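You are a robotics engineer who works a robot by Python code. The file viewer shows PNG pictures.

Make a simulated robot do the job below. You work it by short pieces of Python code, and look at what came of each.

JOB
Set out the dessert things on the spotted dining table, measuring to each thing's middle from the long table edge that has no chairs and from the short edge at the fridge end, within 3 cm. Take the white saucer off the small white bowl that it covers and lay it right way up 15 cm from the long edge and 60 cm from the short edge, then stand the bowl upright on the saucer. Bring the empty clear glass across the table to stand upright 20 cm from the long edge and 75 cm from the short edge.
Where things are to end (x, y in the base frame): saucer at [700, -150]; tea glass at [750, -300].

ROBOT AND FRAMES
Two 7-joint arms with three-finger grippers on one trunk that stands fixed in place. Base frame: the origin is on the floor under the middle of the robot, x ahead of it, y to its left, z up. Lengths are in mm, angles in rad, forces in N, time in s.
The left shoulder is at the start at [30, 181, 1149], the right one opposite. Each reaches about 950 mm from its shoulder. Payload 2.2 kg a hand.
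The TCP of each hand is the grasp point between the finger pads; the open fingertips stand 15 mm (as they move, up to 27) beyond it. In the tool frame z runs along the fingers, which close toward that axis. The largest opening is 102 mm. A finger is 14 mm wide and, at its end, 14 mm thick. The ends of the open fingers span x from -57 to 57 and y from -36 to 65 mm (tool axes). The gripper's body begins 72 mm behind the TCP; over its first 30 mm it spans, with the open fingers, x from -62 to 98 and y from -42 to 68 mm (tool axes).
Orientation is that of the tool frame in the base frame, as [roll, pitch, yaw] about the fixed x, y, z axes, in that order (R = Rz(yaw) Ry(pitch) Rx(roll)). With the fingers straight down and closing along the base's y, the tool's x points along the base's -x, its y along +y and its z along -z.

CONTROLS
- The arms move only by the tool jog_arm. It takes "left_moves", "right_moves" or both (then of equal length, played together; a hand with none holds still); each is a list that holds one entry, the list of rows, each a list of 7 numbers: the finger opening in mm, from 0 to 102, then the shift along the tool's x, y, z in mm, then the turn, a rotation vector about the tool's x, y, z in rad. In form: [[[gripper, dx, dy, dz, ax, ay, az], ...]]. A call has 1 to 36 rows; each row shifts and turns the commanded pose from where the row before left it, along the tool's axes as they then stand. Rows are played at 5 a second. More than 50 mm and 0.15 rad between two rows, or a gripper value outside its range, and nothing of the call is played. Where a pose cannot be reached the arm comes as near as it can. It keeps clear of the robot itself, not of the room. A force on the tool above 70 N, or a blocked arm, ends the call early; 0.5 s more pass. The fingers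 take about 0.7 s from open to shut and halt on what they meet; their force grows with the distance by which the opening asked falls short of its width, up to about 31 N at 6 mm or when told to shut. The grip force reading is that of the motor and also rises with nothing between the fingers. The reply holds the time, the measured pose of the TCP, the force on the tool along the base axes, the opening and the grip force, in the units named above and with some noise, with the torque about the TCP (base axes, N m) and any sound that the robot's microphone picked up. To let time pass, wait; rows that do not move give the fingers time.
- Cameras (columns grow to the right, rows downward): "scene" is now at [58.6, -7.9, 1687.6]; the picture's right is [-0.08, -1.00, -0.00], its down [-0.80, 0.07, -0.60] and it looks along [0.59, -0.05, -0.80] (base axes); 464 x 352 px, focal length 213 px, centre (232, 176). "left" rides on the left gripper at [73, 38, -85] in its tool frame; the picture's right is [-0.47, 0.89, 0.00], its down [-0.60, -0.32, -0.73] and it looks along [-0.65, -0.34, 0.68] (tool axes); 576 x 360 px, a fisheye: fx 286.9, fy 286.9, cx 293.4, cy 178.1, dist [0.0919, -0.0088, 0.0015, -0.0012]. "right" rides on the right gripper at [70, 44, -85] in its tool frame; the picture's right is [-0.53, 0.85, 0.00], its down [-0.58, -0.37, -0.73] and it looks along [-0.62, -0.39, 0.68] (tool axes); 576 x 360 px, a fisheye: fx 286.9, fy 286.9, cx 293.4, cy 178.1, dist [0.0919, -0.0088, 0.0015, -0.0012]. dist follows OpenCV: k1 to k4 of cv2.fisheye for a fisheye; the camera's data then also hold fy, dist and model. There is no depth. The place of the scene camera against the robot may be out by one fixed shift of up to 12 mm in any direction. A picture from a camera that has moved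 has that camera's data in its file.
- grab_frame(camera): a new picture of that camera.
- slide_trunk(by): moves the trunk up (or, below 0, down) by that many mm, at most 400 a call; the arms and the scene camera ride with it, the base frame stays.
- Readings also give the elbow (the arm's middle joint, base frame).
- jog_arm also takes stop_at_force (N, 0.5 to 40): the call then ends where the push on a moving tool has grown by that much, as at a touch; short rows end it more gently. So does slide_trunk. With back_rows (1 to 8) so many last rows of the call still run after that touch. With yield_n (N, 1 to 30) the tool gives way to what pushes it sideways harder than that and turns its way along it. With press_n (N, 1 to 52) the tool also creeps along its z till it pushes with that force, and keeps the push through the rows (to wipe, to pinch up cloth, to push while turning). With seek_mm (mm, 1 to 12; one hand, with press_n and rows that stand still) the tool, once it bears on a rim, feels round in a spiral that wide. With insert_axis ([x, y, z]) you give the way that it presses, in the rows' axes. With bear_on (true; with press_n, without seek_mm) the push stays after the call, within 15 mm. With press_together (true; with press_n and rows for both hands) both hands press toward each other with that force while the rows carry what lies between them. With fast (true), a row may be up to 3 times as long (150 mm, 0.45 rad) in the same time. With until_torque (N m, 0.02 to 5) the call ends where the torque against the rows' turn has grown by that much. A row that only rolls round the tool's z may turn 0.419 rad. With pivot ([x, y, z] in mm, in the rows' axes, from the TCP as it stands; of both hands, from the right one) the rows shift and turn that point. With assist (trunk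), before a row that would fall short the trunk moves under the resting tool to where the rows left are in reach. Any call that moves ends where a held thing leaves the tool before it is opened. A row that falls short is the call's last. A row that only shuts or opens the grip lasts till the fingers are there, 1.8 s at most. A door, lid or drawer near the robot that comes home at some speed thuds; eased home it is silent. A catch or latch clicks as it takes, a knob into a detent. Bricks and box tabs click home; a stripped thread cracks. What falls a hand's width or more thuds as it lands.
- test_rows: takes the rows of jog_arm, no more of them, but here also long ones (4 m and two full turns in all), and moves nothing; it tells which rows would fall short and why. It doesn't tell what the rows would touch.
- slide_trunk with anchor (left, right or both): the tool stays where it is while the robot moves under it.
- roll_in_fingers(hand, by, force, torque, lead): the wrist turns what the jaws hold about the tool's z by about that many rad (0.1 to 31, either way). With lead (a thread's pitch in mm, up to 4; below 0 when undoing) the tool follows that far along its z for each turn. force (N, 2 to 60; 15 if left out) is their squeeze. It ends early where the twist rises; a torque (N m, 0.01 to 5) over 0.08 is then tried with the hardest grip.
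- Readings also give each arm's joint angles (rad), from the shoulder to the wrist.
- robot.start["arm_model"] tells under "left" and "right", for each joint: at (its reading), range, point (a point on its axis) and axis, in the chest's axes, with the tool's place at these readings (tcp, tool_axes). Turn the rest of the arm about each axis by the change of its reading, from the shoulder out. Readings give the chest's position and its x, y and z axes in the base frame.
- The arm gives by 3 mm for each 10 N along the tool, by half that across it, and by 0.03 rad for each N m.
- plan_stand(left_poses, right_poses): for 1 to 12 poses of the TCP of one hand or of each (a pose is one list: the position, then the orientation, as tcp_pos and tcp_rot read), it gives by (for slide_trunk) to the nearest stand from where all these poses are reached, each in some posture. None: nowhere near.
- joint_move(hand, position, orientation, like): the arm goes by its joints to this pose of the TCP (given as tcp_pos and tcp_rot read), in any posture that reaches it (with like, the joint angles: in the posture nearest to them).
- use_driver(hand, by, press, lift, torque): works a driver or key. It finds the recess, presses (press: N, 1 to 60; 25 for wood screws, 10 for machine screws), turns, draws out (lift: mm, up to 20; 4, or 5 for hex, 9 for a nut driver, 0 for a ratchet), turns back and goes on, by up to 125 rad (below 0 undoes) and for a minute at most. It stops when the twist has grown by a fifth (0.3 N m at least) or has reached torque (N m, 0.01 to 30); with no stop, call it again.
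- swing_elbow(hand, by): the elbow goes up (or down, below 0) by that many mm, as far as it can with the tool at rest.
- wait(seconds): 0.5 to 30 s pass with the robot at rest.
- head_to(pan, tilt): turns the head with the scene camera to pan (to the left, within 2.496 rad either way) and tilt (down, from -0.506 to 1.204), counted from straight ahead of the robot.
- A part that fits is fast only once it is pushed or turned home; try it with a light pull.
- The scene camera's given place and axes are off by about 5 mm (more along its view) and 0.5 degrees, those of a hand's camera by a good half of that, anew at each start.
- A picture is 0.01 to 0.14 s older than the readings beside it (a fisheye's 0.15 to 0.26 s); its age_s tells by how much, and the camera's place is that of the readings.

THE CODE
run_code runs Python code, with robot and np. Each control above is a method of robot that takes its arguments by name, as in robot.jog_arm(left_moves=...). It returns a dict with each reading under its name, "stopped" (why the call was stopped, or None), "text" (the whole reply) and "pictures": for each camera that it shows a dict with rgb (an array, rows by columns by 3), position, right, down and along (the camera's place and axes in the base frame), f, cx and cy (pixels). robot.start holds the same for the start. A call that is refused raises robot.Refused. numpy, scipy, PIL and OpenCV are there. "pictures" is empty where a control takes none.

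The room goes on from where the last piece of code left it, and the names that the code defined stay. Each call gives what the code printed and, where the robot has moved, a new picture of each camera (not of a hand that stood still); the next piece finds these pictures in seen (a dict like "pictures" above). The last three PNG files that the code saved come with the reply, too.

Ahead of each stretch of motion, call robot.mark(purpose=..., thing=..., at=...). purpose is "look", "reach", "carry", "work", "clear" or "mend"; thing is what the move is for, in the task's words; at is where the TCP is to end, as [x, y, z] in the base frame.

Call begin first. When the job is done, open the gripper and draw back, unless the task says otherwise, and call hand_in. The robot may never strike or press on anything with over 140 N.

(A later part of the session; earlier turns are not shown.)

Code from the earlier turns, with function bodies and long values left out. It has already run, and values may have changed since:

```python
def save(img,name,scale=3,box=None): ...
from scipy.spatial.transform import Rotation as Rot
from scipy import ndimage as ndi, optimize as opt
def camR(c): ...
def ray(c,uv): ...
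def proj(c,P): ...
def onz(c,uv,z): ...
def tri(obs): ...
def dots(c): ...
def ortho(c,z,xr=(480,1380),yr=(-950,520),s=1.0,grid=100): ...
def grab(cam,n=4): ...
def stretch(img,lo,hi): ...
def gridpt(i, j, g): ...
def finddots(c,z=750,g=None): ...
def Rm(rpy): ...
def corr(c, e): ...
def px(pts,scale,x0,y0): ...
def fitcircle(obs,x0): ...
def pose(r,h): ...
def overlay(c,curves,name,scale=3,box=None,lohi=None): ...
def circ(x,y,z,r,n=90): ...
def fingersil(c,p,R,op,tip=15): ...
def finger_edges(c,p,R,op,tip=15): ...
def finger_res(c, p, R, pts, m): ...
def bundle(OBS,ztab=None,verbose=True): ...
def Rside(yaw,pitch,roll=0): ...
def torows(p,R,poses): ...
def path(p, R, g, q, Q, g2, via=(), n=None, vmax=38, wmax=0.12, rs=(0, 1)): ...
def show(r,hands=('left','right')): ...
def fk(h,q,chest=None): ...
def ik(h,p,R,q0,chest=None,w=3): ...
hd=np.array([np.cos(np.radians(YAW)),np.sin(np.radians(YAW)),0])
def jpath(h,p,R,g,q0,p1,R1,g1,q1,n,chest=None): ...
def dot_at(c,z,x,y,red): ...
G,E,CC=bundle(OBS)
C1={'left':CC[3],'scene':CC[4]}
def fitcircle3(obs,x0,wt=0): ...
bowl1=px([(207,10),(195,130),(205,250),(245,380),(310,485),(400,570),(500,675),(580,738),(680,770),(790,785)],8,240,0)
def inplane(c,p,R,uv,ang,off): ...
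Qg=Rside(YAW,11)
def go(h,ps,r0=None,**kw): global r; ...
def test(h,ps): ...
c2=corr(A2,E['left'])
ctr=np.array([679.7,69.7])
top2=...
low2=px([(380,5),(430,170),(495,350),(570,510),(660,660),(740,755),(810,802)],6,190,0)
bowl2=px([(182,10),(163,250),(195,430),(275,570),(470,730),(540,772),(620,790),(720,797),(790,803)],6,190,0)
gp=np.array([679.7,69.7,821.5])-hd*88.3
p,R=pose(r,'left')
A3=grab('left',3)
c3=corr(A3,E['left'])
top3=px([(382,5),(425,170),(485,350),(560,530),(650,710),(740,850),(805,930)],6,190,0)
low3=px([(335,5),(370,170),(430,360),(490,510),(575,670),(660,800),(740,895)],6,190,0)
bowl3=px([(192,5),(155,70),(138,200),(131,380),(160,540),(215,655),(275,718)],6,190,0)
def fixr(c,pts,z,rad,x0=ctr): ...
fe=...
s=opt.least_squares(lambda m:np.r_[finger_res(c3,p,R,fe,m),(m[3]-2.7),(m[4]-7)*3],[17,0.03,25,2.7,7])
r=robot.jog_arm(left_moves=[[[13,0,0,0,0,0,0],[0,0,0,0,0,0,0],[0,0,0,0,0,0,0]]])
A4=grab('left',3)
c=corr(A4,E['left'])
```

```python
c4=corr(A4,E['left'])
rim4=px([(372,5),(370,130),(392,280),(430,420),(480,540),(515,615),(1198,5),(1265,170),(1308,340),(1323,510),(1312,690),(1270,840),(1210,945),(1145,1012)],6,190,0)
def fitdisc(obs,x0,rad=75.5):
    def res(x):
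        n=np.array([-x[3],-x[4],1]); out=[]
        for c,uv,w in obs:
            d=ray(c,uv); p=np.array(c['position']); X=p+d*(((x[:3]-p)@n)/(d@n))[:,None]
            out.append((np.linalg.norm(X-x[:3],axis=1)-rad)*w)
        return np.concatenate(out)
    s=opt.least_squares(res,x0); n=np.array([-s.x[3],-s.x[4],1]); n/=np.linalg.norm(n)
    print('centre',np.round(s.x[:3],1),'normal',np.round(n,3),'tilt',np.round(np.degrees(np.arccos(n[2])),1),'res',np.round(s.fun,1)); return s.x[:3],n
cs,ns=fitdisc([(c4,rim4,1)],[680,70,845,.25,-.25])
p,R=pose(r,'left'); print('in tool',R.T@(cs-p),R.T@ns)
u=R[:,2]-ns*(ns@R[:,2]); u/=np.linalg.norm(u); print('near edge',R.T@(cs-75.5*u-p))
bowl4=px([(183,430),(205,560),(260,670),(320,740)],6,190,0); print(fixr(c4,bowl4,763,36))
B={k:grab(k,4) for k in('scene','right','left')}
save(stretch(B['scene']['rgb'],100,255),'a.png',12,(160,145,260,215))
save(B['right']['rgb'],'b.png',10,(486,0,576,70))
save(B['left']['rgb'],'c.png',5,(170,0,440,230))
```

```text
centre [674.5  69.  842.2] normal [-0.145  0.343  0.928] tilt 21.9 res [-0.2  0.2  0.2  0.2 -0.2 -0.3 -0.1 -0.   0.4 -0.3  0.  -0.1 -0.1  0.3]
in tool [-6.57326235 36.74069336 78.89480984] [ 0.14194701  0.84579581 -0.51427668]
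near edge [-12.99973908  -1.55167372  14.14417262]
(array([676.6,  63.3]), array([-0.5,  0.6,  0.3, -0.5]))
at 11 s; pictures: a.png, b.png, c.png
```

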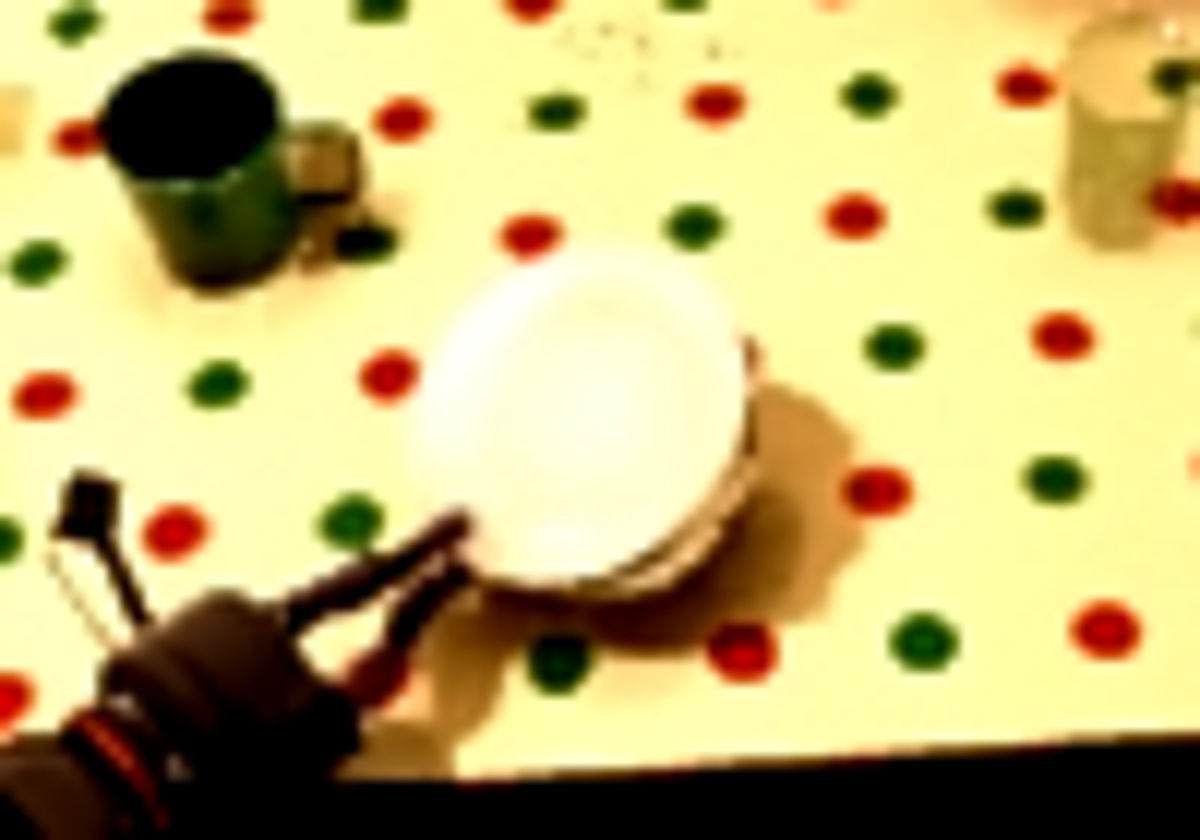

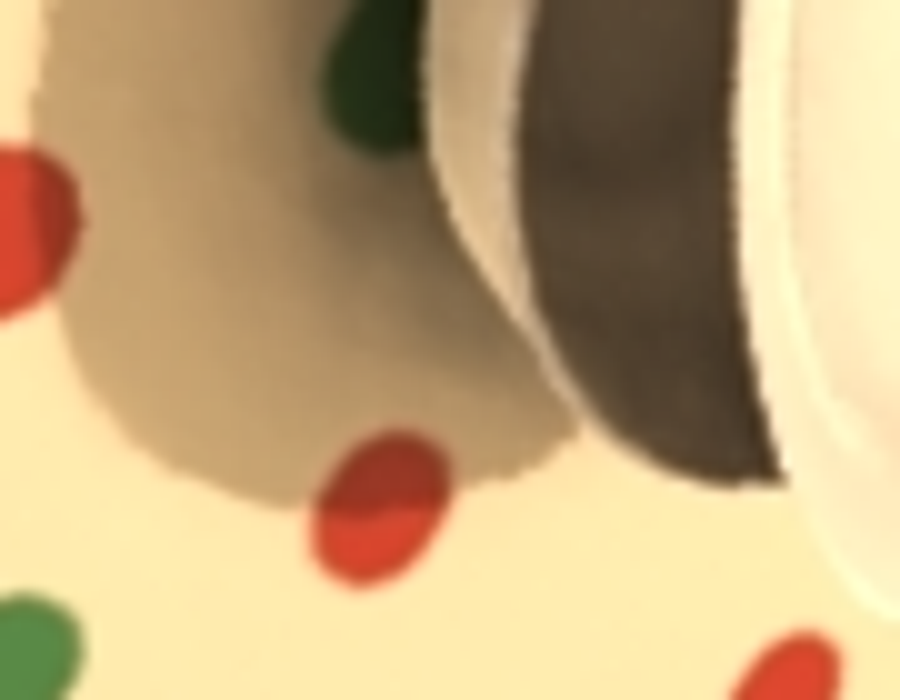

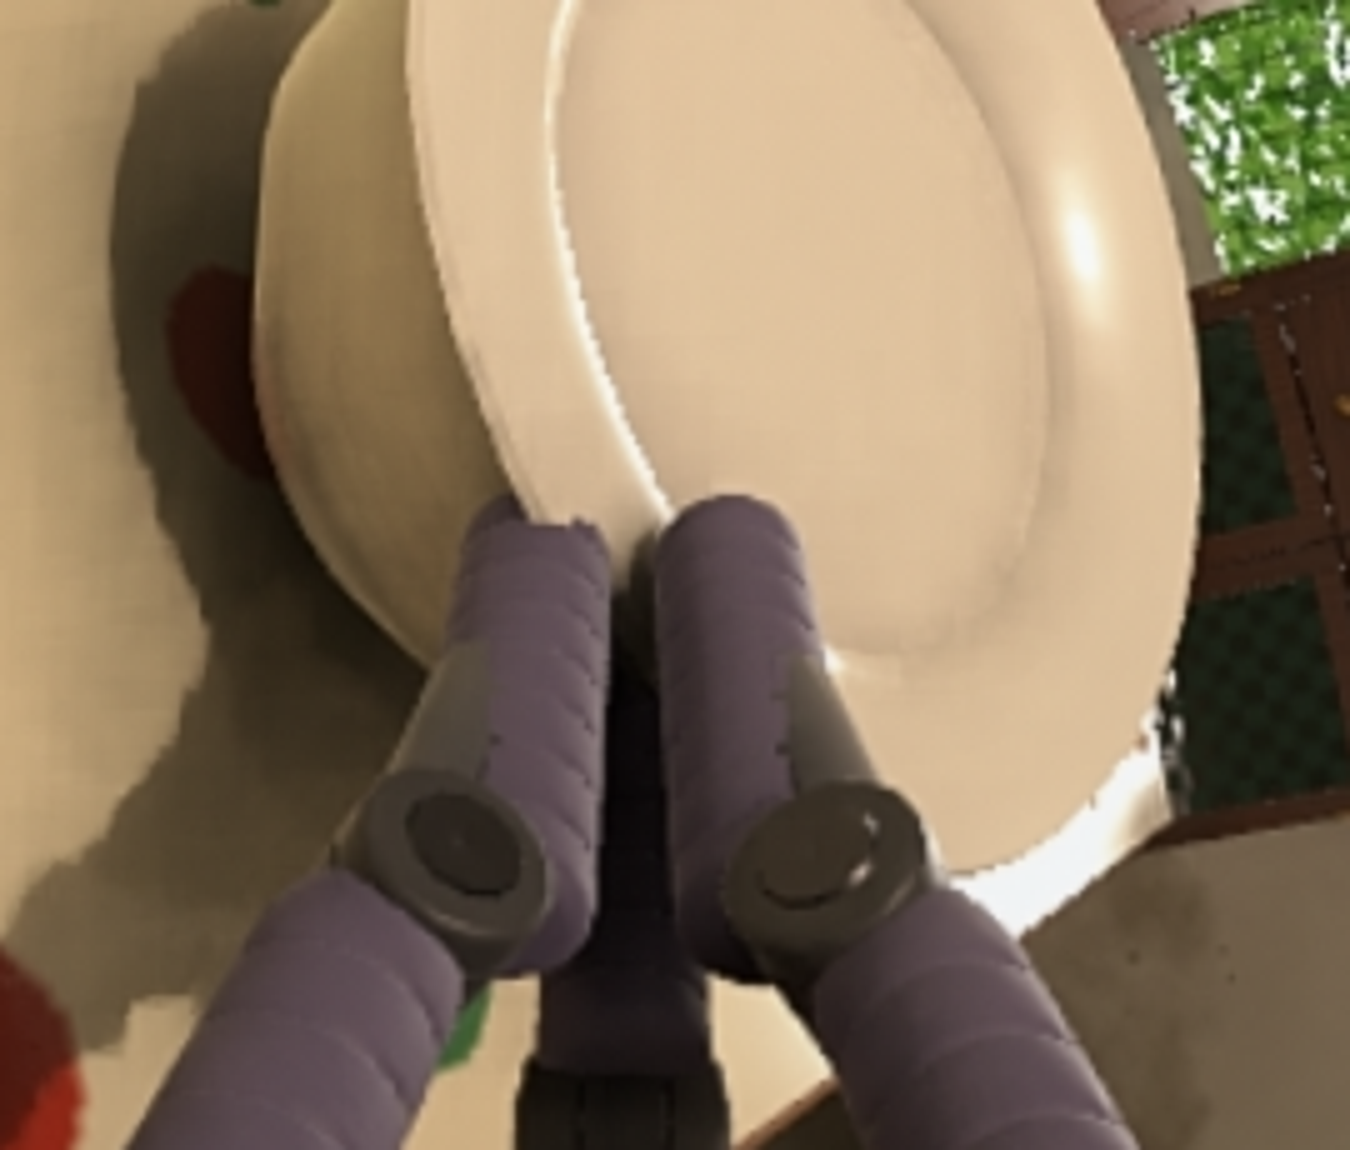

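```python
def level(R,n_tool):
    n=R@n_tool; ax=np.cross(n,[0,0,1]); return Rot.from_rotvec(ax/np.linalg.norm(ax)*np.arccos(n[2])).as_matrix()@R
p,R=pose(r,'left'); cT=R.T@(cs-p); nT=R.T@ns
Ql=level(R,nT); Qh=R@Rot.from_rotvec(Rot.from_matrix(R.T@Ql).as_rotvec()*0.5).as_matrix()
pl=np.array([700,-150,779])-Ql@cT; print(pl,Ql)
robot.mark(purpose='carry',thing='white saucer',at=[float(v) for v in pl])
go('left',path(p,R,0,p+[0,-3,35],Qh,0,n=7))
A5={k:grab(k,4) for k in('scene','right','left')}; r5=r
def disc(cen,n,rad,N=160):
    a=np.cross(n,[1,0,0]); a/=np.linalg.norm(a); b=np.cross(n,a); t=np.linspace(0,2*np.pi,N,endpoint=False)[:,None]
    return cen+rad*(np.cos(t)*a+np.sin(t)*b)
p,R=pose(r,'left')
overlay(corr(A5['left'],E['left']),[disc(p+R@cT,R@nT,75.5)],'a.png',4,(110,0,440,230))
```

```text
[643.71469646 -84.11660477 789.43169134] [[ 0.71311708  0.2729473   0.64572735]
 [ 0.68652391 -0.45839855 -0.56440738]
 [ 0.14194701  0.84579581 -0.51427668]]
t 12.8 stopped None
left [618.6 129.4 856.2] z [ 0.676 -0.643 -0.359] y [ 0.202 -0.306  0.93 ] F [0.6, -0.2, -1.1] T [0.12, 0.06, -0.03] op 4.4 gf 30.7 
  q [0.358, 0.304, 1.497, 0.724, -1.485, -0.763, -1.194] elbow [244.4, 287.9, 1213.3]
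at 13 s; pictures: scene, left, a.png
```

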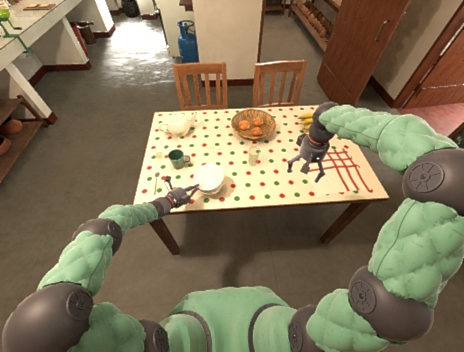

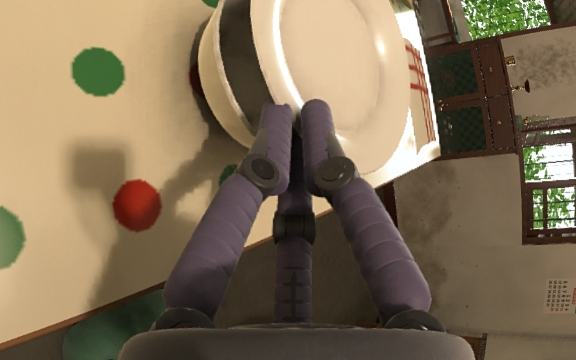

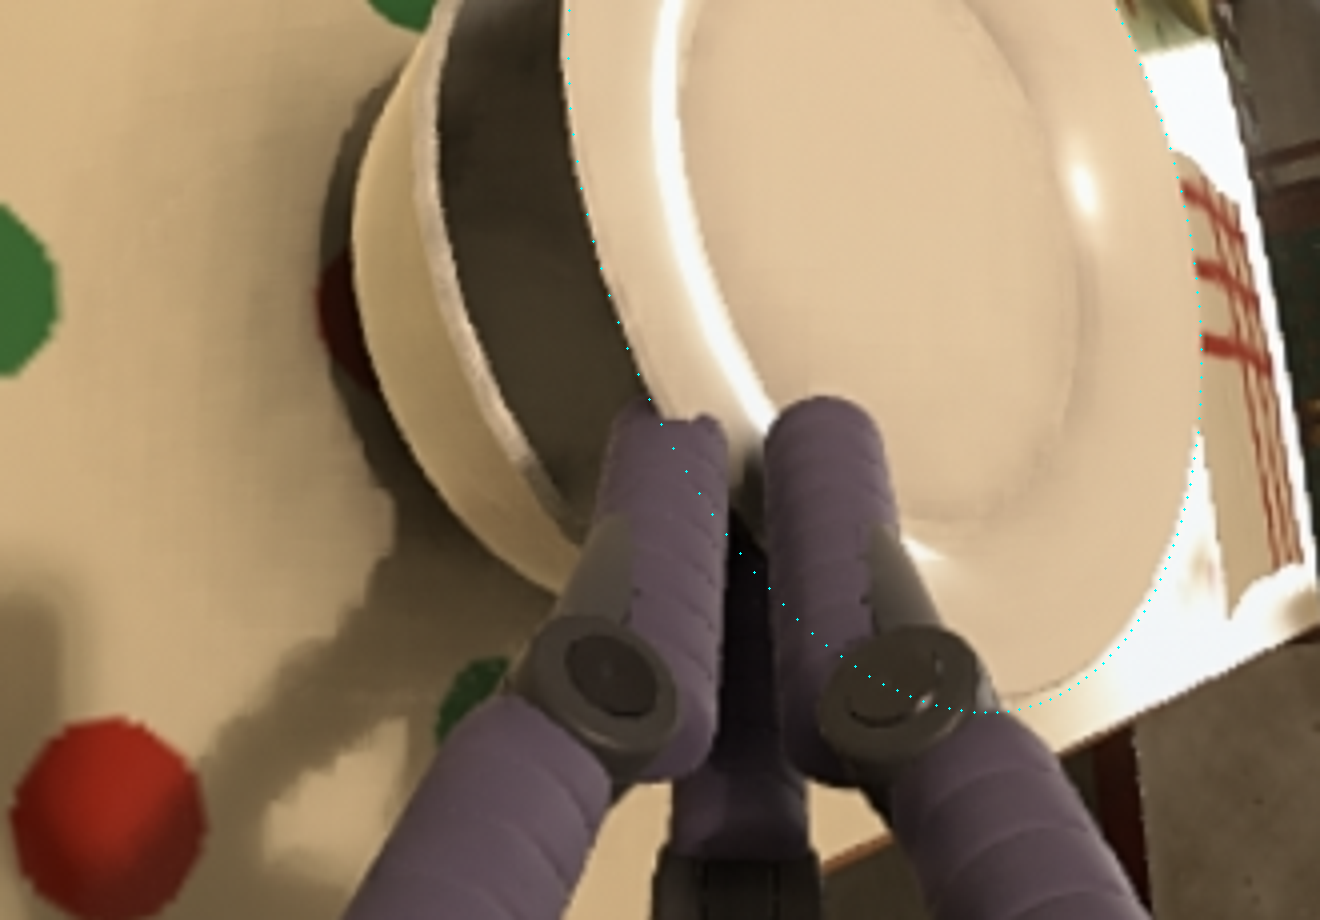

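```python
p,R=pose(r,'left')
Qp=Rot.from_euler('z',8,degrees=True).as_matrix()@Ql
pl=np.array([700,-150,780])-Qp@cT; print(pl)
ps=path(p,R,0,pl+[0,0,14],Qp,0,via=[p+[2,-60,22],pl+[0,10,105]],vmax=22,wmax=.05,rs=(0,.8))
for q,Q_,g in ps:
    cc=q+Q_@cT; print(np.round(q),np.round(cc),round(np.linalg.norm(cc[:2]-[677,63])),round(np.linalg.norm(q[:2]-[677,63])))
rt=robot.test_rows(left_moves=[torows(p,R,ps+[(pl,Qp,0),(pl-Qp[:,2]*40,Qp,20)])]); print(rt['text'])
if 'every row' in rt['text']:
    robot.mark(purpose='carry',thing='white saucer',at=[float(v) for v in pl])
    go('left',ps); r6=r
    A6={k:grab(k,4) for k in('scene','right','left')}
    p,R=pose(r,'left')
    overlay(corr(A6['left'],E['left']),[disc(p+R@cT,R@nT,75.5)],'a.png',4,(110,0,440,230))
    overlay(corr(A6['right'],E['right']),[disc(p+R@cT,R@nT,75.5)],'b.png',5,(330,0,576,160))
    overlay(corr(A6['scene'],E['scene']),[disc(p+R@cT,R@nT,75.5)],'c.png',10,(170,135,290,220))
```

```text
[635.09326475 -92.59117767 790.43169134]
[619. 126. 857.] [675.  60. 862.] 4 86
[619. 117. 860.] [676.  51. 865.] 12 79
[620. 101. 865.] [678.  35. 868.] 28 68
[621.  79. 869.] [680.  15. 870.] 49 58
[623.  57. 872.] [683.  -6. 871.] 70 54
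[625.  36. 873.] [685. -27. 871.] 91 59
[626.  14. 874.] [688. -48. 870.] 112 71
[628.  -8. 872.] [691. -69. 866.] 133 86
[630. -30. 868.] [693. -89. 861.] 153 104
[632. -50. 861.] [ 696. -109.  852.] 173 122
[633. -69. 849.] [ 698. -126.  839.] 190 139
[635. -83. 833.] [ 699. -141.  822.] 205 152
[635. -90. 817.] [ 700. -147.  807.] 212 159
[635. -92. 808.] [ 700. -150.  797.] 214 161
[635. -93. 804.] [ 700. -150.  794.] 214 161
every row is in reach
t 16.4 stopped None
left [634.3 -93.1 804.2] z [ 0.715 -0.473 -0.515] y [ 0.335 -0.414  0.846] F [0.6, 0.7, -1.3] T [0.08, 0.03, -0.02] op 3.9 gf 31.2 
  q [-0.178, 0.641, 1.417, 0.632, -0.333, -0.433, -1.927] elbow [289.0, 144.6, 1192.6]
at 16 s; pictures: scene, left, a.png, b.png, c.png
```

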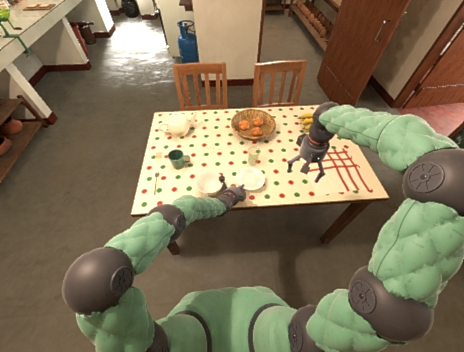

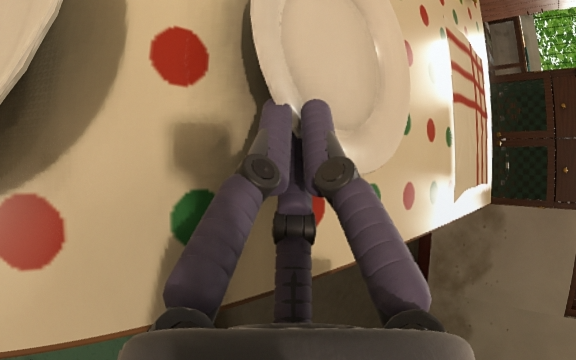

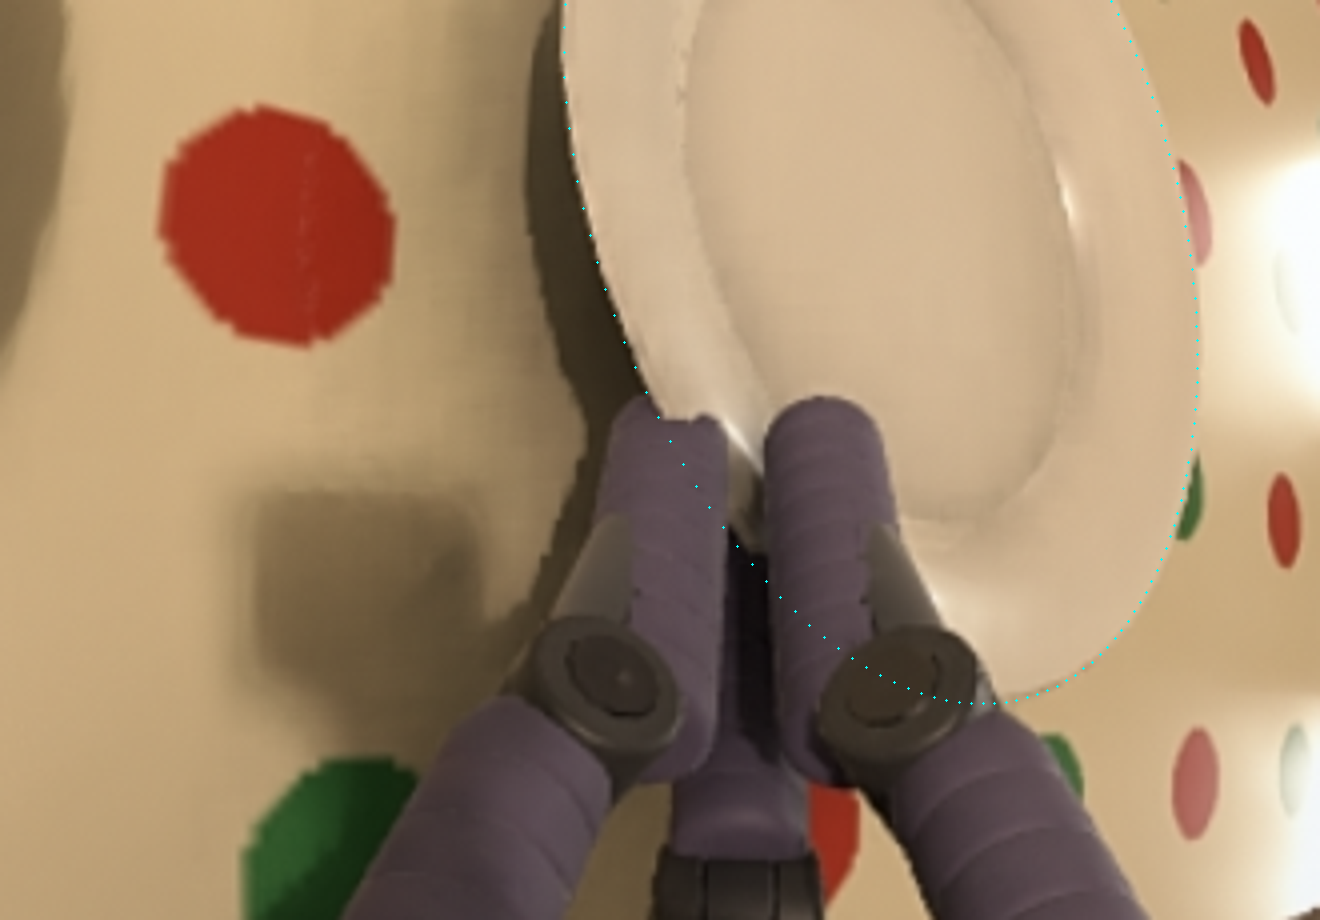

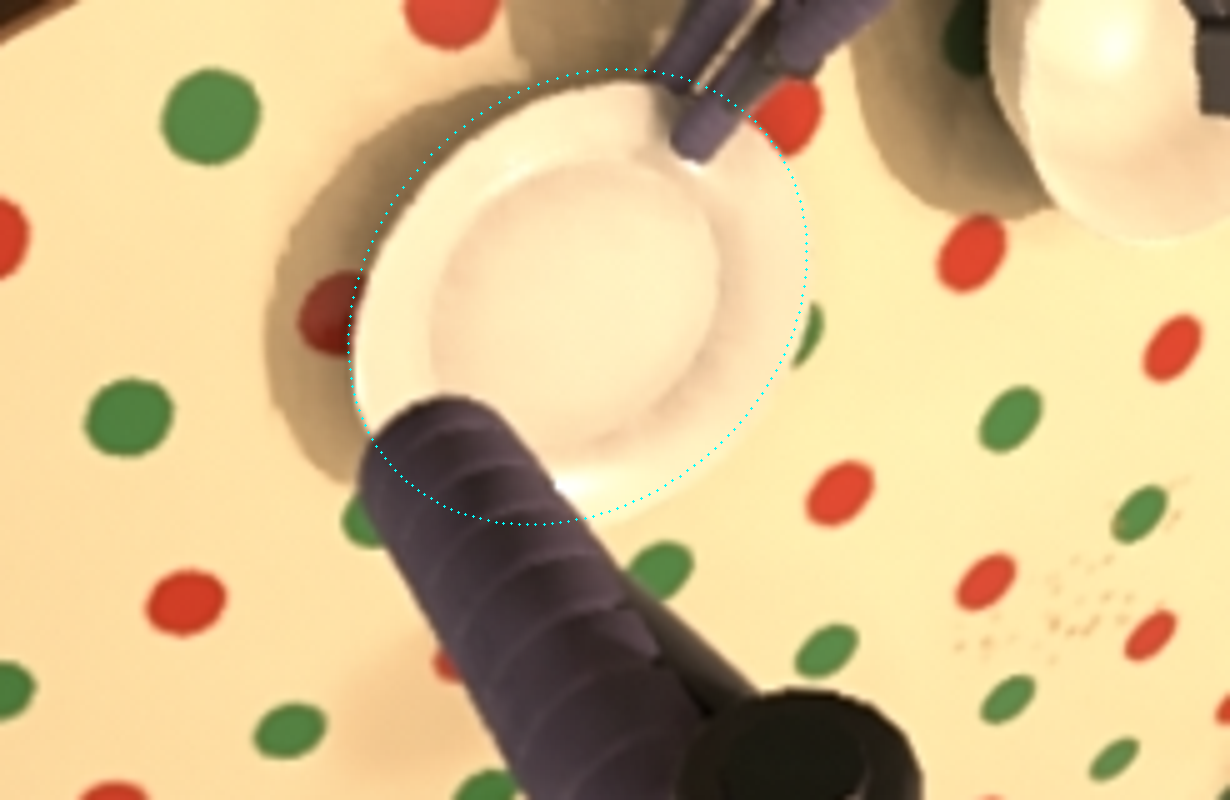

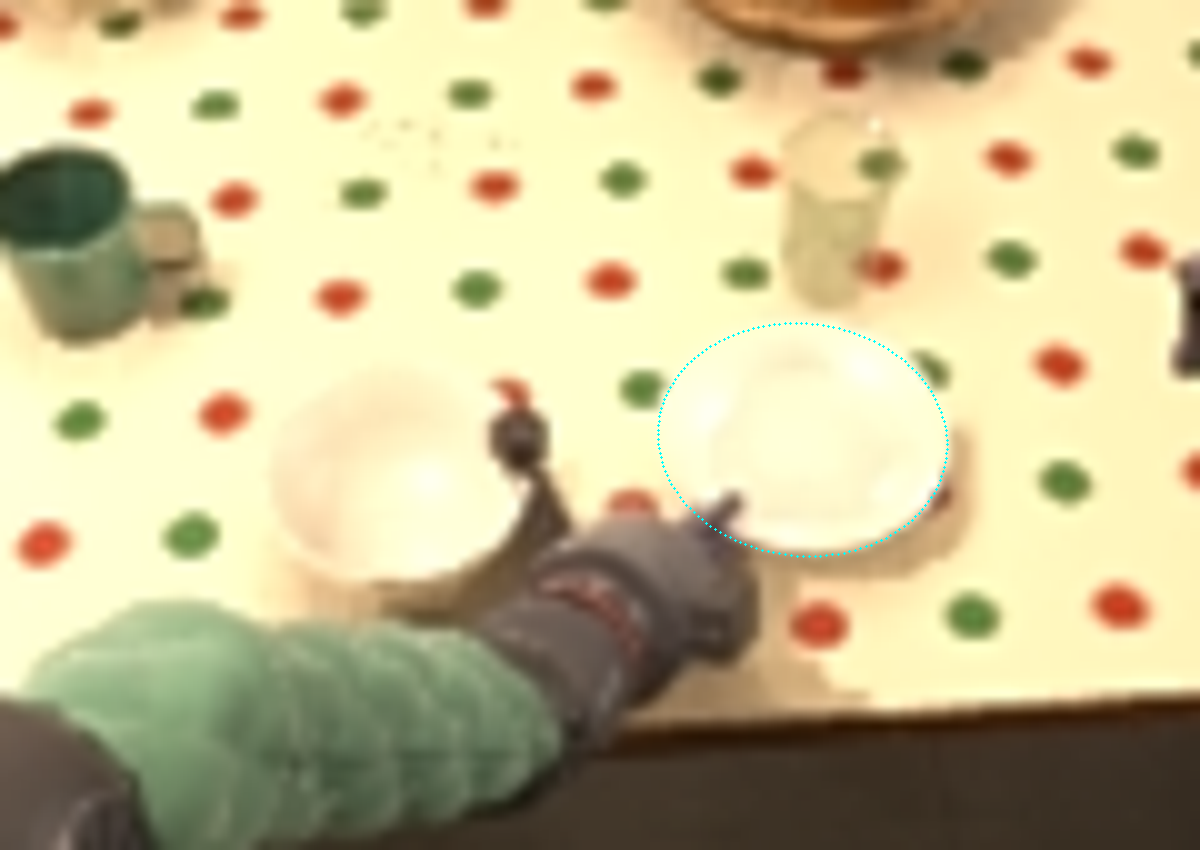

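```python
p,R=pose(r,'left')
go('left',[(p+[0,0,-d],R,0) for d in (3,6,9,11,13,14.5,16,17.5,19,20.5,22)],stop_at_force=2)
print(r['text'][:400])
p,R=pose(r,'left'); print(p+R@cT,R@nT)
A7={k:grab(k,3) for k in('right','left')}
overlay(corr(A7['left'],E['left']),[disc(p+R@cT,R@nT,75.5)],'a.png',4,(110,0,440,230))
overlay(corr(A7['right'],E['right']),[disc(p+R@cT,R@nT,75.5)],'b.png',5,(330,0,576,160))
```

```text
t 19.4 stopped stopped in row 11 (left hand): the force on the tool changed by as much as was asked; the commanded pose now lies on the row's line, as far along as the tool got
left [634.3 -92.7 784.4] z [ 0.714 -0.473 -0.516] y [ 0.338 -0.412  0.846] F [0.0, -0.3, 0.3] T [0.02, 0.04, -0.01] op 3.9 gf 31.0 
  q [-0.162, 0.717, 1.391, 0.599, -0.351, -0.452, -1.923] elbow [287.8, 146.2, 1176.6]
t: 19.4
left_tcp_pos: [634.3, -92.7, 784.4]
left_tcp_rot: [2.118, -0.135, 0.904]
left_wrist_force: [0.0, -0.3, 0.3]
left_wrist_torque: [0.02, 0.04, -0.01]
left_opening: 3.9
left_grasp_force: 31.0
left_joint angles: [-0.162, 0.717, 1.391, 0.599, -0.351, -0.452, -1.923]
left_elbow: [287.8, 146.2, 1176.6]
right_tcp_pos: [513.8, -306.0, 1093.1]
right_tcp_rot: [3.139, -0.001, 3.141]
right_wrist_force: 
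[ 699.04207877 -150.28752624  773.93016694] [0.00528962 0.00528955 0.99997202]
at 19 s; pictures: scene, left, a.png, b.png
```

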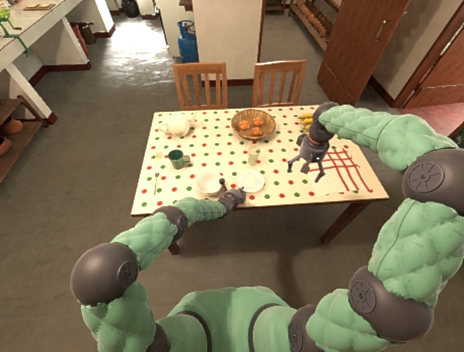

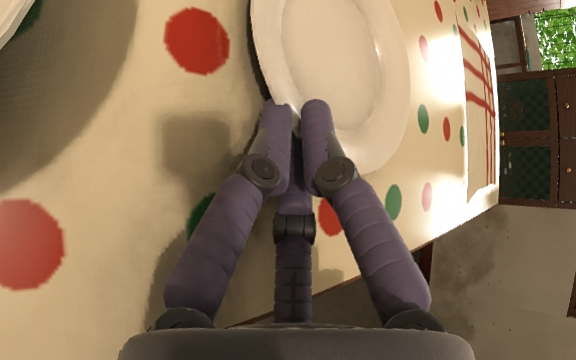

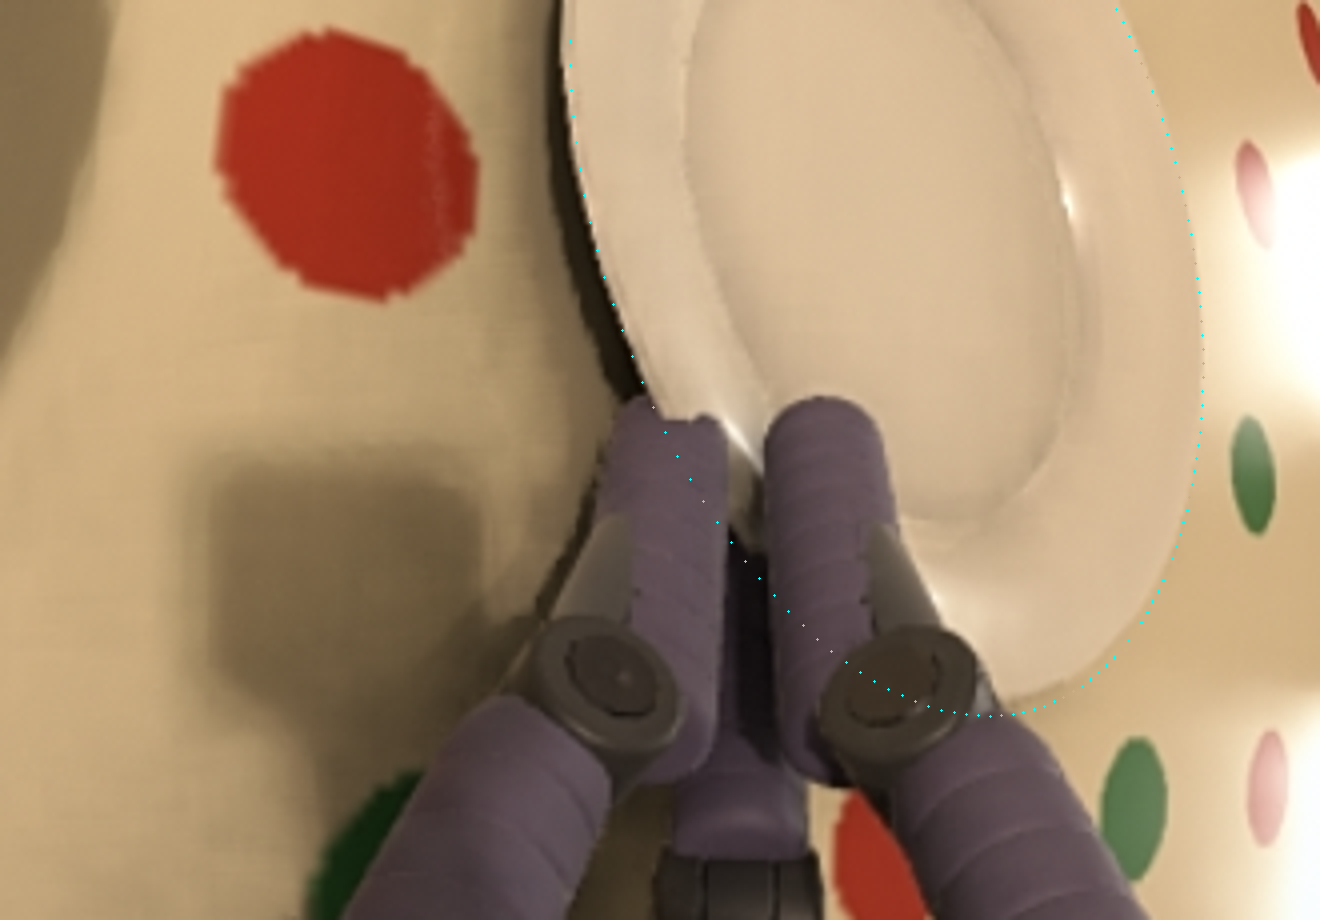

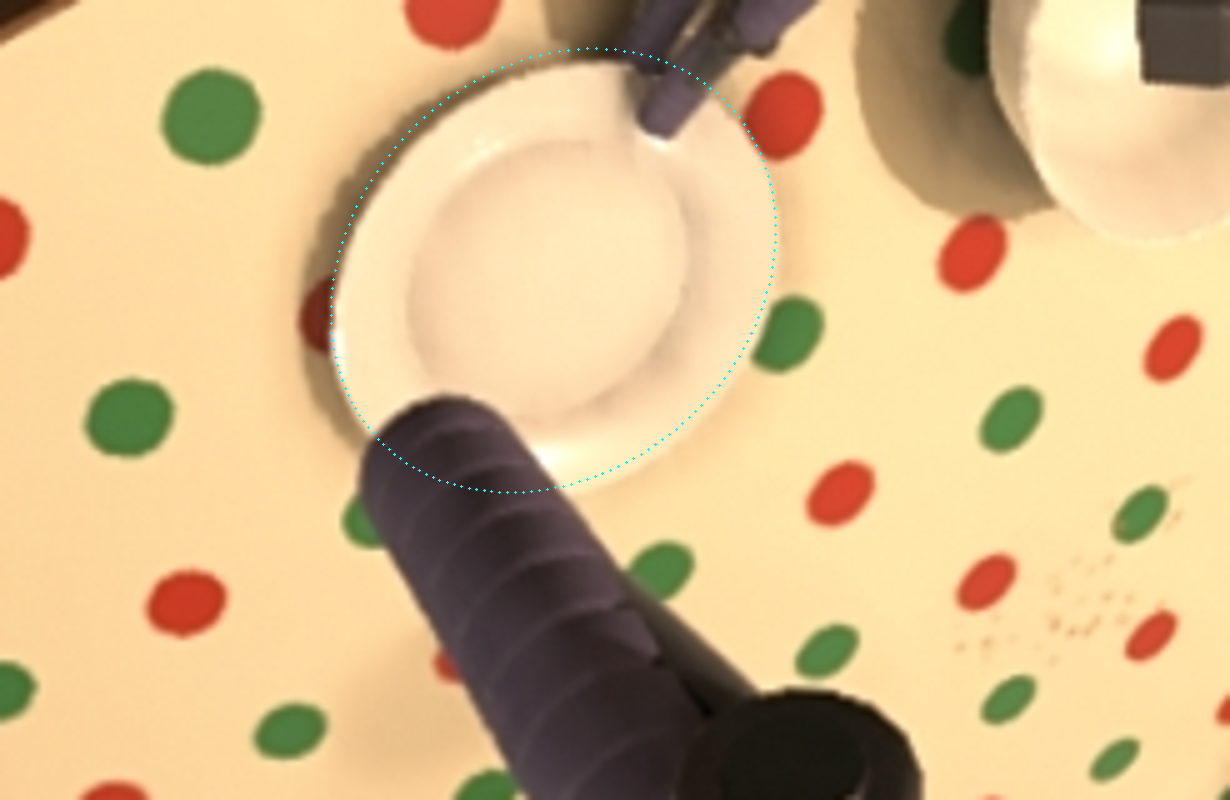

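```python
b5=px([(440,5),(415,100),(415,200),(440,310),(480,410),(530,490),(570,540)],4,110,0)
b5in=px([(462,5),(440,100),(440,200),(465,310),(505,410),(550,480)],4,110,0)
bR=px([(1030,15),(1020,90),(1030,155),(1060,205),(1105,233),(1150,242),(1200,233)],5,330,0)
bS=px([(272,490),(290,545),(340,578),(400,583),(470,560),(520,515),(490,392),(400,368),(310,410)],10,170,135)
cL5=corr(A5['left'],E['left']); cR6=corr(A6['right'],E['right']); cS6=corr(A6['scene'],E['scene'])
def refine(c):
    d=finddots(c,G[6],G[:6])
    P=np.c_[gridpt(d[:,0],d[:,1],G),np.full(len(d),G[6])]
    s=opt.least_squares(lambda e:np.r_[((proj(corr(c,e),P)-d[:,2:])/.25).ravel(),e/np.array([1]*3+[.004]*3)],np.zeros(6),loss='soft_l1',x_scale='jac')
    print(len(d),np.round(s.x,4)); return corr(c,s.x)
cR6=refine(cR6); cS6=refine(cS6)
bc,res_=fitcircle([(cL5,b5,1),(cR6,bR,.7),(cS6,bS,.4)],[677,63,815,64]); print(bc,res_)
print(np.linalg.norm(onz(cL5,b5in,bc[2]+1)[:,:2]-bc[:2],axis=1))
overlay(cS6,[circ(*bc)],'a.png',10,(170,135,290,220))
overlay(cR6,[circ(*bc)],'b.png',10,(486,0,576,70))
def hdg(y): return np.array([np.cos(np.radians(y)),np.sin(np.radians(y)),0])
for yaw in (-20,-40,-60,-90):
    Qb=Rside(yaw,68); g_=np.array([bc[0],bc[1],bc[2]+2])-hdg(yaw)*66
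    qa,e=ik('left',g_,Qb,np.array([0,.6,.8,1,0,.6,-1.7])); qb,e2=ik('left',g_+[700-bc[0],-150-bc[1],5],Qb,qa)
    print(yaw,np.round(qa,2),np.round(qb,2),round(e,1),round(e2,1))
```

```text
43 [-0.702  -0.1474  0.0285  0.0003  0.0006 -0.0021]
47 [-0.0423 -0.0334 -0.2175 -0.     -0.0001 -0.0001]
[681.00313964  60.26421262 810.06759261  67.05106669] [ 0.5  0.2  0.3  0.   0.1 -0.2 -0.3 -0.8 -0.3 -0.  -0.3 -0.5  0.4  1.7 -1.6  0.2  0.9  0.6  0.3  1.   0.1 -0.8 -2.8]
[64.87356616 63.80255934 63.81442213 63.63806872 63.93958543 63.56195306]
-20 [-0.04  0.47  1.2   0.81 -0.64  0.37 -1.38] [-0.4   0.89  1.    0.52 -0.64  0.56 -1.07] 0.1 0.0
-40 [ 0.04  0.62  0.86  1.02 -0.24  0.35 -2.15] [-0.31  0.93  0.78  0.73 -0.39  0.48 -1.68] 0.0 0.1
-60 [ 0.09  0.73  0.77  0.9   0.01  0.56 -2.75] [-0.24  1.03  0.65  0.69 -0.1   0.6  -2.33] 0.1 0.0
-90 [ 0.05  1.29 -0.18  1.22 -0.13  0.79 -3.  ] [-0.19  1.59 -0.21  0.82  0.04  0.94 -2.98] 50.1 0.1
at 19 s; pictures: a.png, b.png
```

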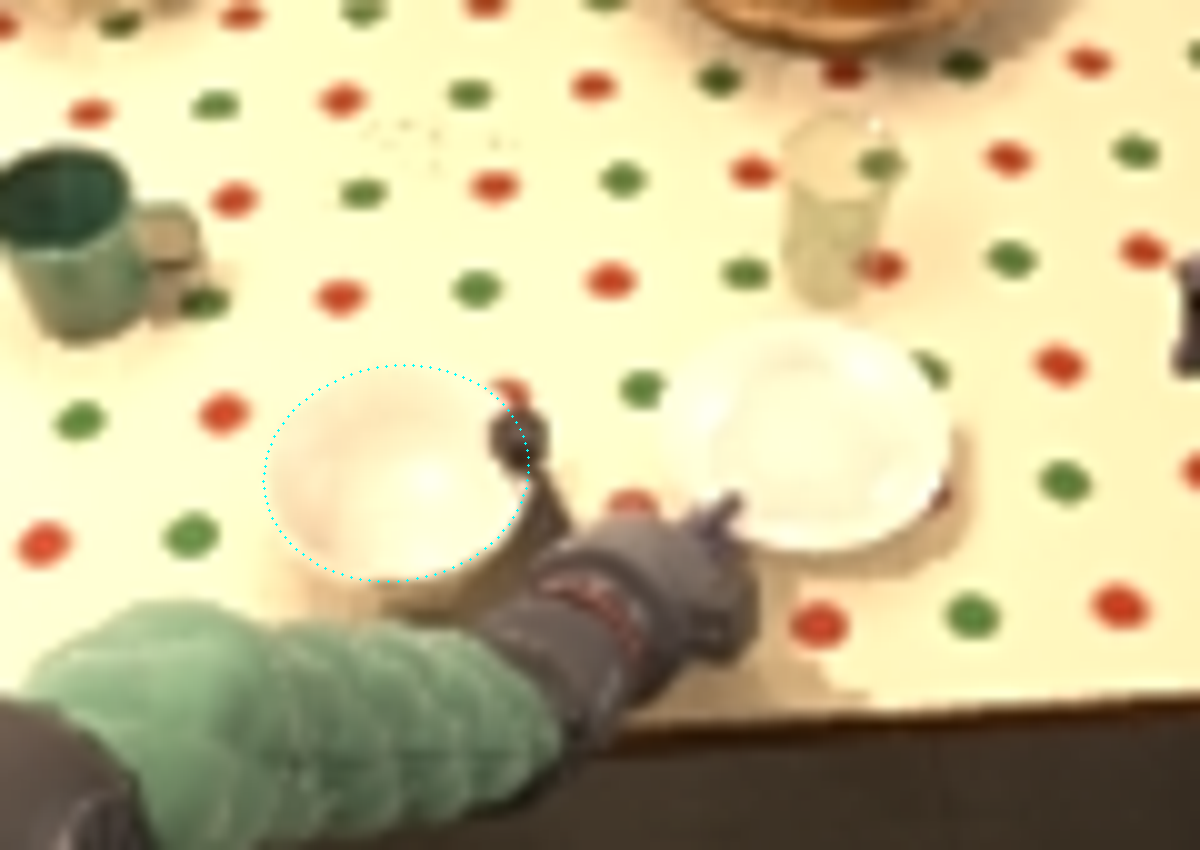

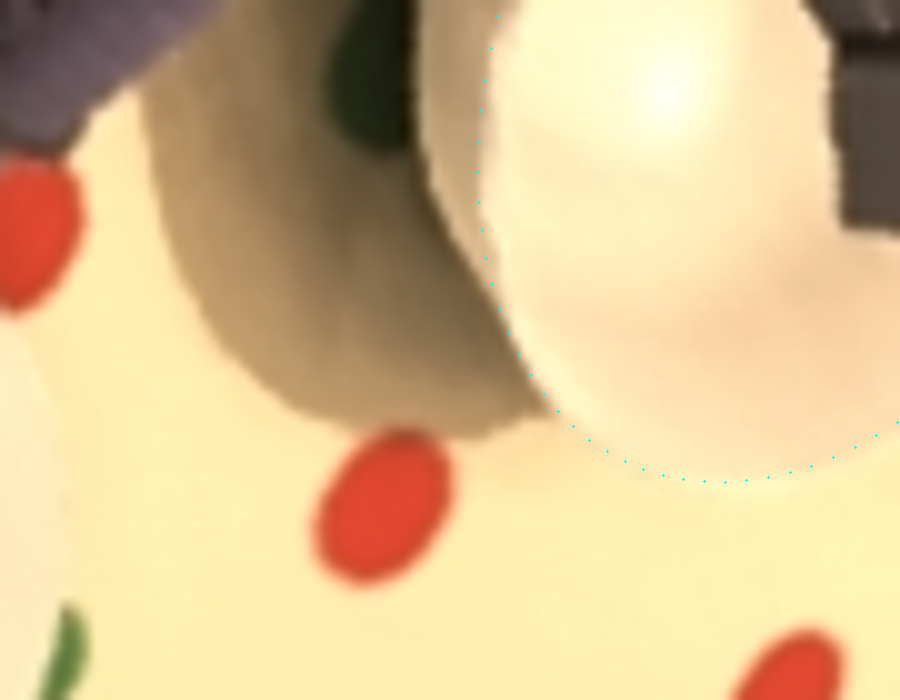

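```python
p,R=pose(r,'left')
hb=R[:,2]*[1,1,0]; hb/=np.linalg.norm(hb)
rel=[(p+[0,0,1],R,16),(p+[0,0,3],R,16),(p+[0,0,3.5]-hb*2,R,16),(p+[0,0,4.5]-hb*7,R,16),(p+[0,0,7]-hb*16,R,16),(p+[0,0,14]-hb*26,R,16)]
YB=-38; Qb=Rside(YB,64)
gb_=np.array([bc[0],bc[1],811])-hdg(YB)*65-Qb[:,1]*3-Qb[:,2]*4; preb=gb_-Qb[:,2]*48
nxt=path(rel[-1][0],R,16,preb,Qb,42,via=[rel[-1][0]+[-15,20,90],preb+[-12,-10,45]],vmax=28,wmax=.08)
rt=robot.test_rows(left_moves=[torows(p,R,rel+nxt+[(gb_,Qb,40),(gb_+[0,0,40],Qb,0),(gb_+[19,-210,40],Qb,0),(gb_+[19,-210,0],Qb,0)])]); print(rt['text'])
for q,Q_,g in nxt: print(np.round(q),round(np.linalg.norm(q[:2]-bc[:2])))
robot.mark(purpose='clear',thing='white saucer',at=[float(v) for v in rel[-1][0]])
go('left',rel)
A8={k:grab(k,3) for k in('right','left')}
overlay(corr(A8['left'],E['left']),[circ(700,-150,774,75.5,160)],'a.png',4,(110,0,440,230))
overlay(corr(A8['right'],E['right']),[circ(700,-150,774,75.5,160)],'b.png',5,(330,0,576,160))
```

```text
every row is in reach
[612. -77. 804.] 154
[609. -70. 820.] 149
[606. -54. 841.] 136
[603. -32. 858.] 120
[602.  -7. 870.] 104
[601.  20. 878.] 89
[601.  48. 881.] 81
[602.  75. 881.] 80
[605. 102. 873.] 87
[608. 114. 862.] 90
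[610. 116. 856.] 90
t 22.5 stopped None
left [613.7 -76.8 799.1] z [ 0.717 -0.471 -0.515] y [ 0.336 -0.413  0.846] F [0.5, -0.1, 0.0] T [-0.03, 0.03, -0.01] op 13.9 gf 0.1 
  q [-0.15, 0.578, 1.475, 0.686, -0.344, -0.483, -1.943] elbow [276.5, 159.6, 1195.6]
at 23 s; pictures: scene, left, a.png, b.png
```

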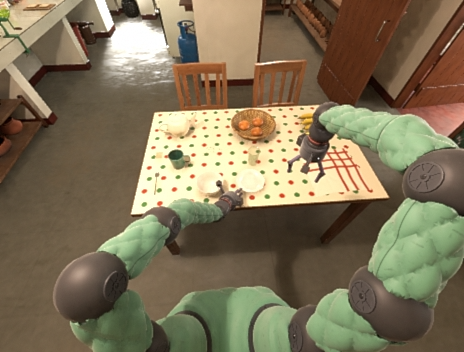

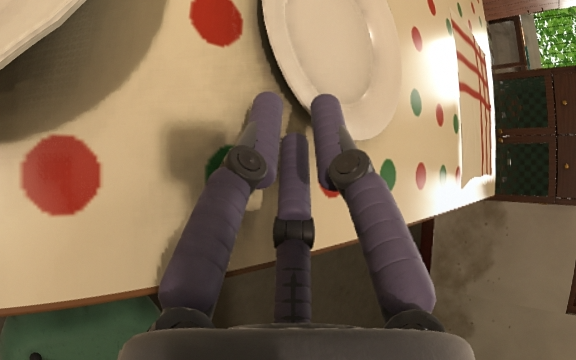

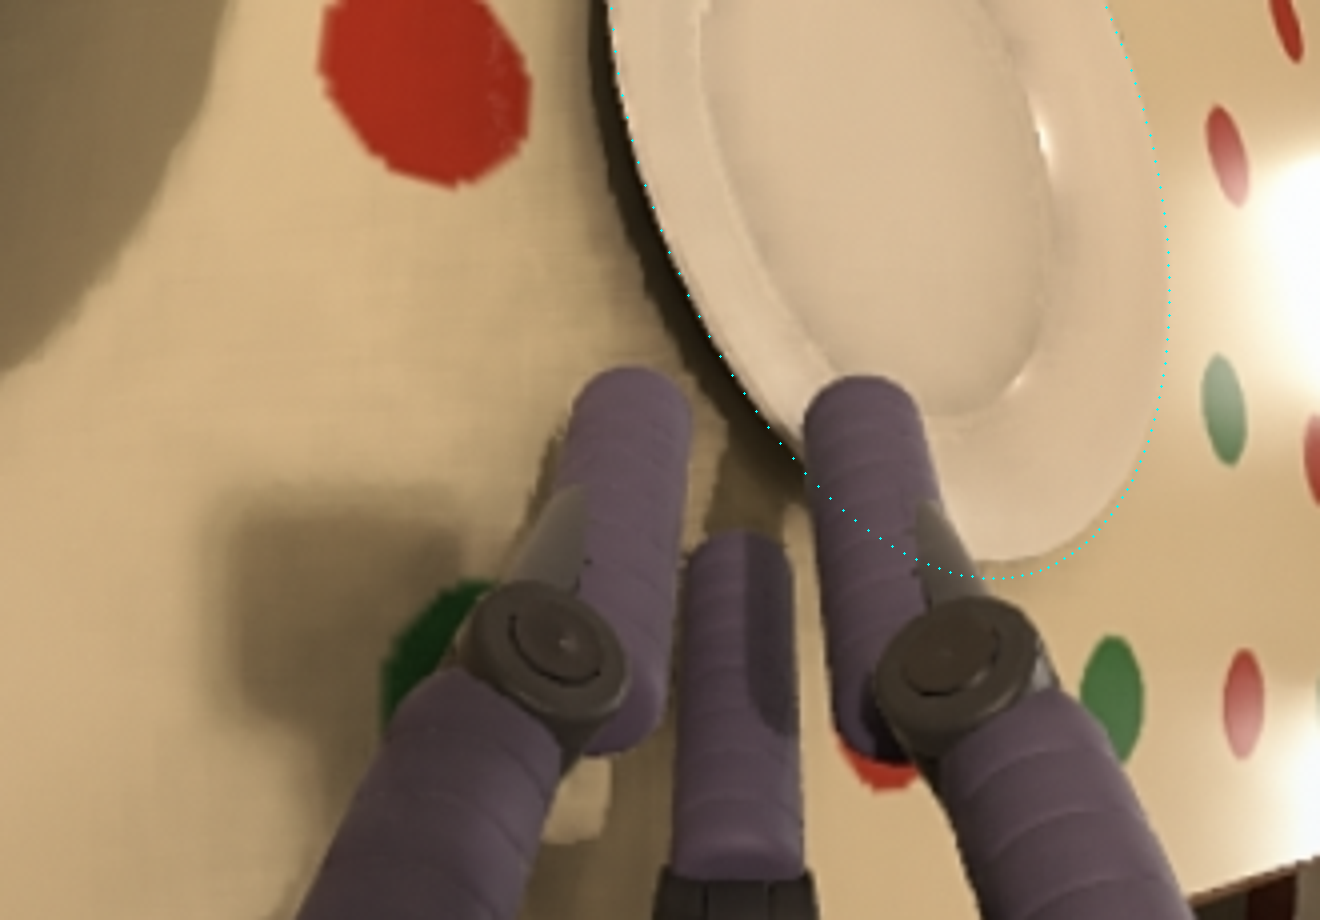

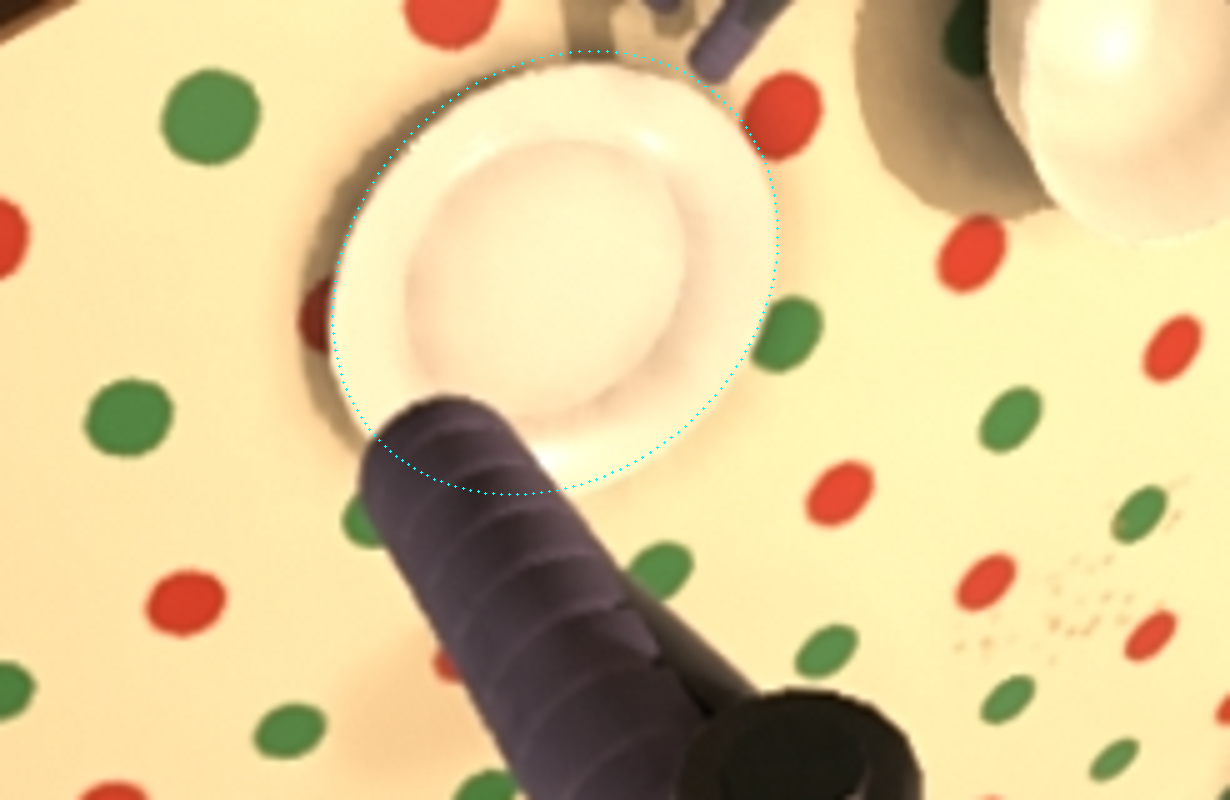

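```python
p,R=pose(r,'left')
ps=path(p,R,16,preb,Qb,42,via=[p+[-15,20,90],preb+[-12,-10,45]],vmax=25,wmax=.07)
robot.mark(purpose='reach',thing='small white bowl',at=[float(v) for v in gb_])
go('left',ps); r9=r
A9={k:grab(k,4) for k in('right','left','scene')}
c9=corr(A9['left'],E['left'])
overlay(c9,[circ(*bc,120)],'a.png',6,(180,0,410,170))
save(stretch(A9['left']['rgb'],90,240),'b.png',6,(180,0,410,170))
```

```text
t 26.9 stopped None
left [608.6 113.6 855.8] z [ 0.35  -0.273 -0.896] y [ 0.706 -0.551  0.444] F [-0.3, 0.0, -0.1] T [0.01, -0.01, 0.0] op 39.4 gf 0.0 
  q [0.051, 0.932, -0.129, 1.887, -0.337, 0.098, -2.021] elbow [343.6, 270.0, 1341.7]
at 27 s; pictures: scene, left, a.png, b.png
```

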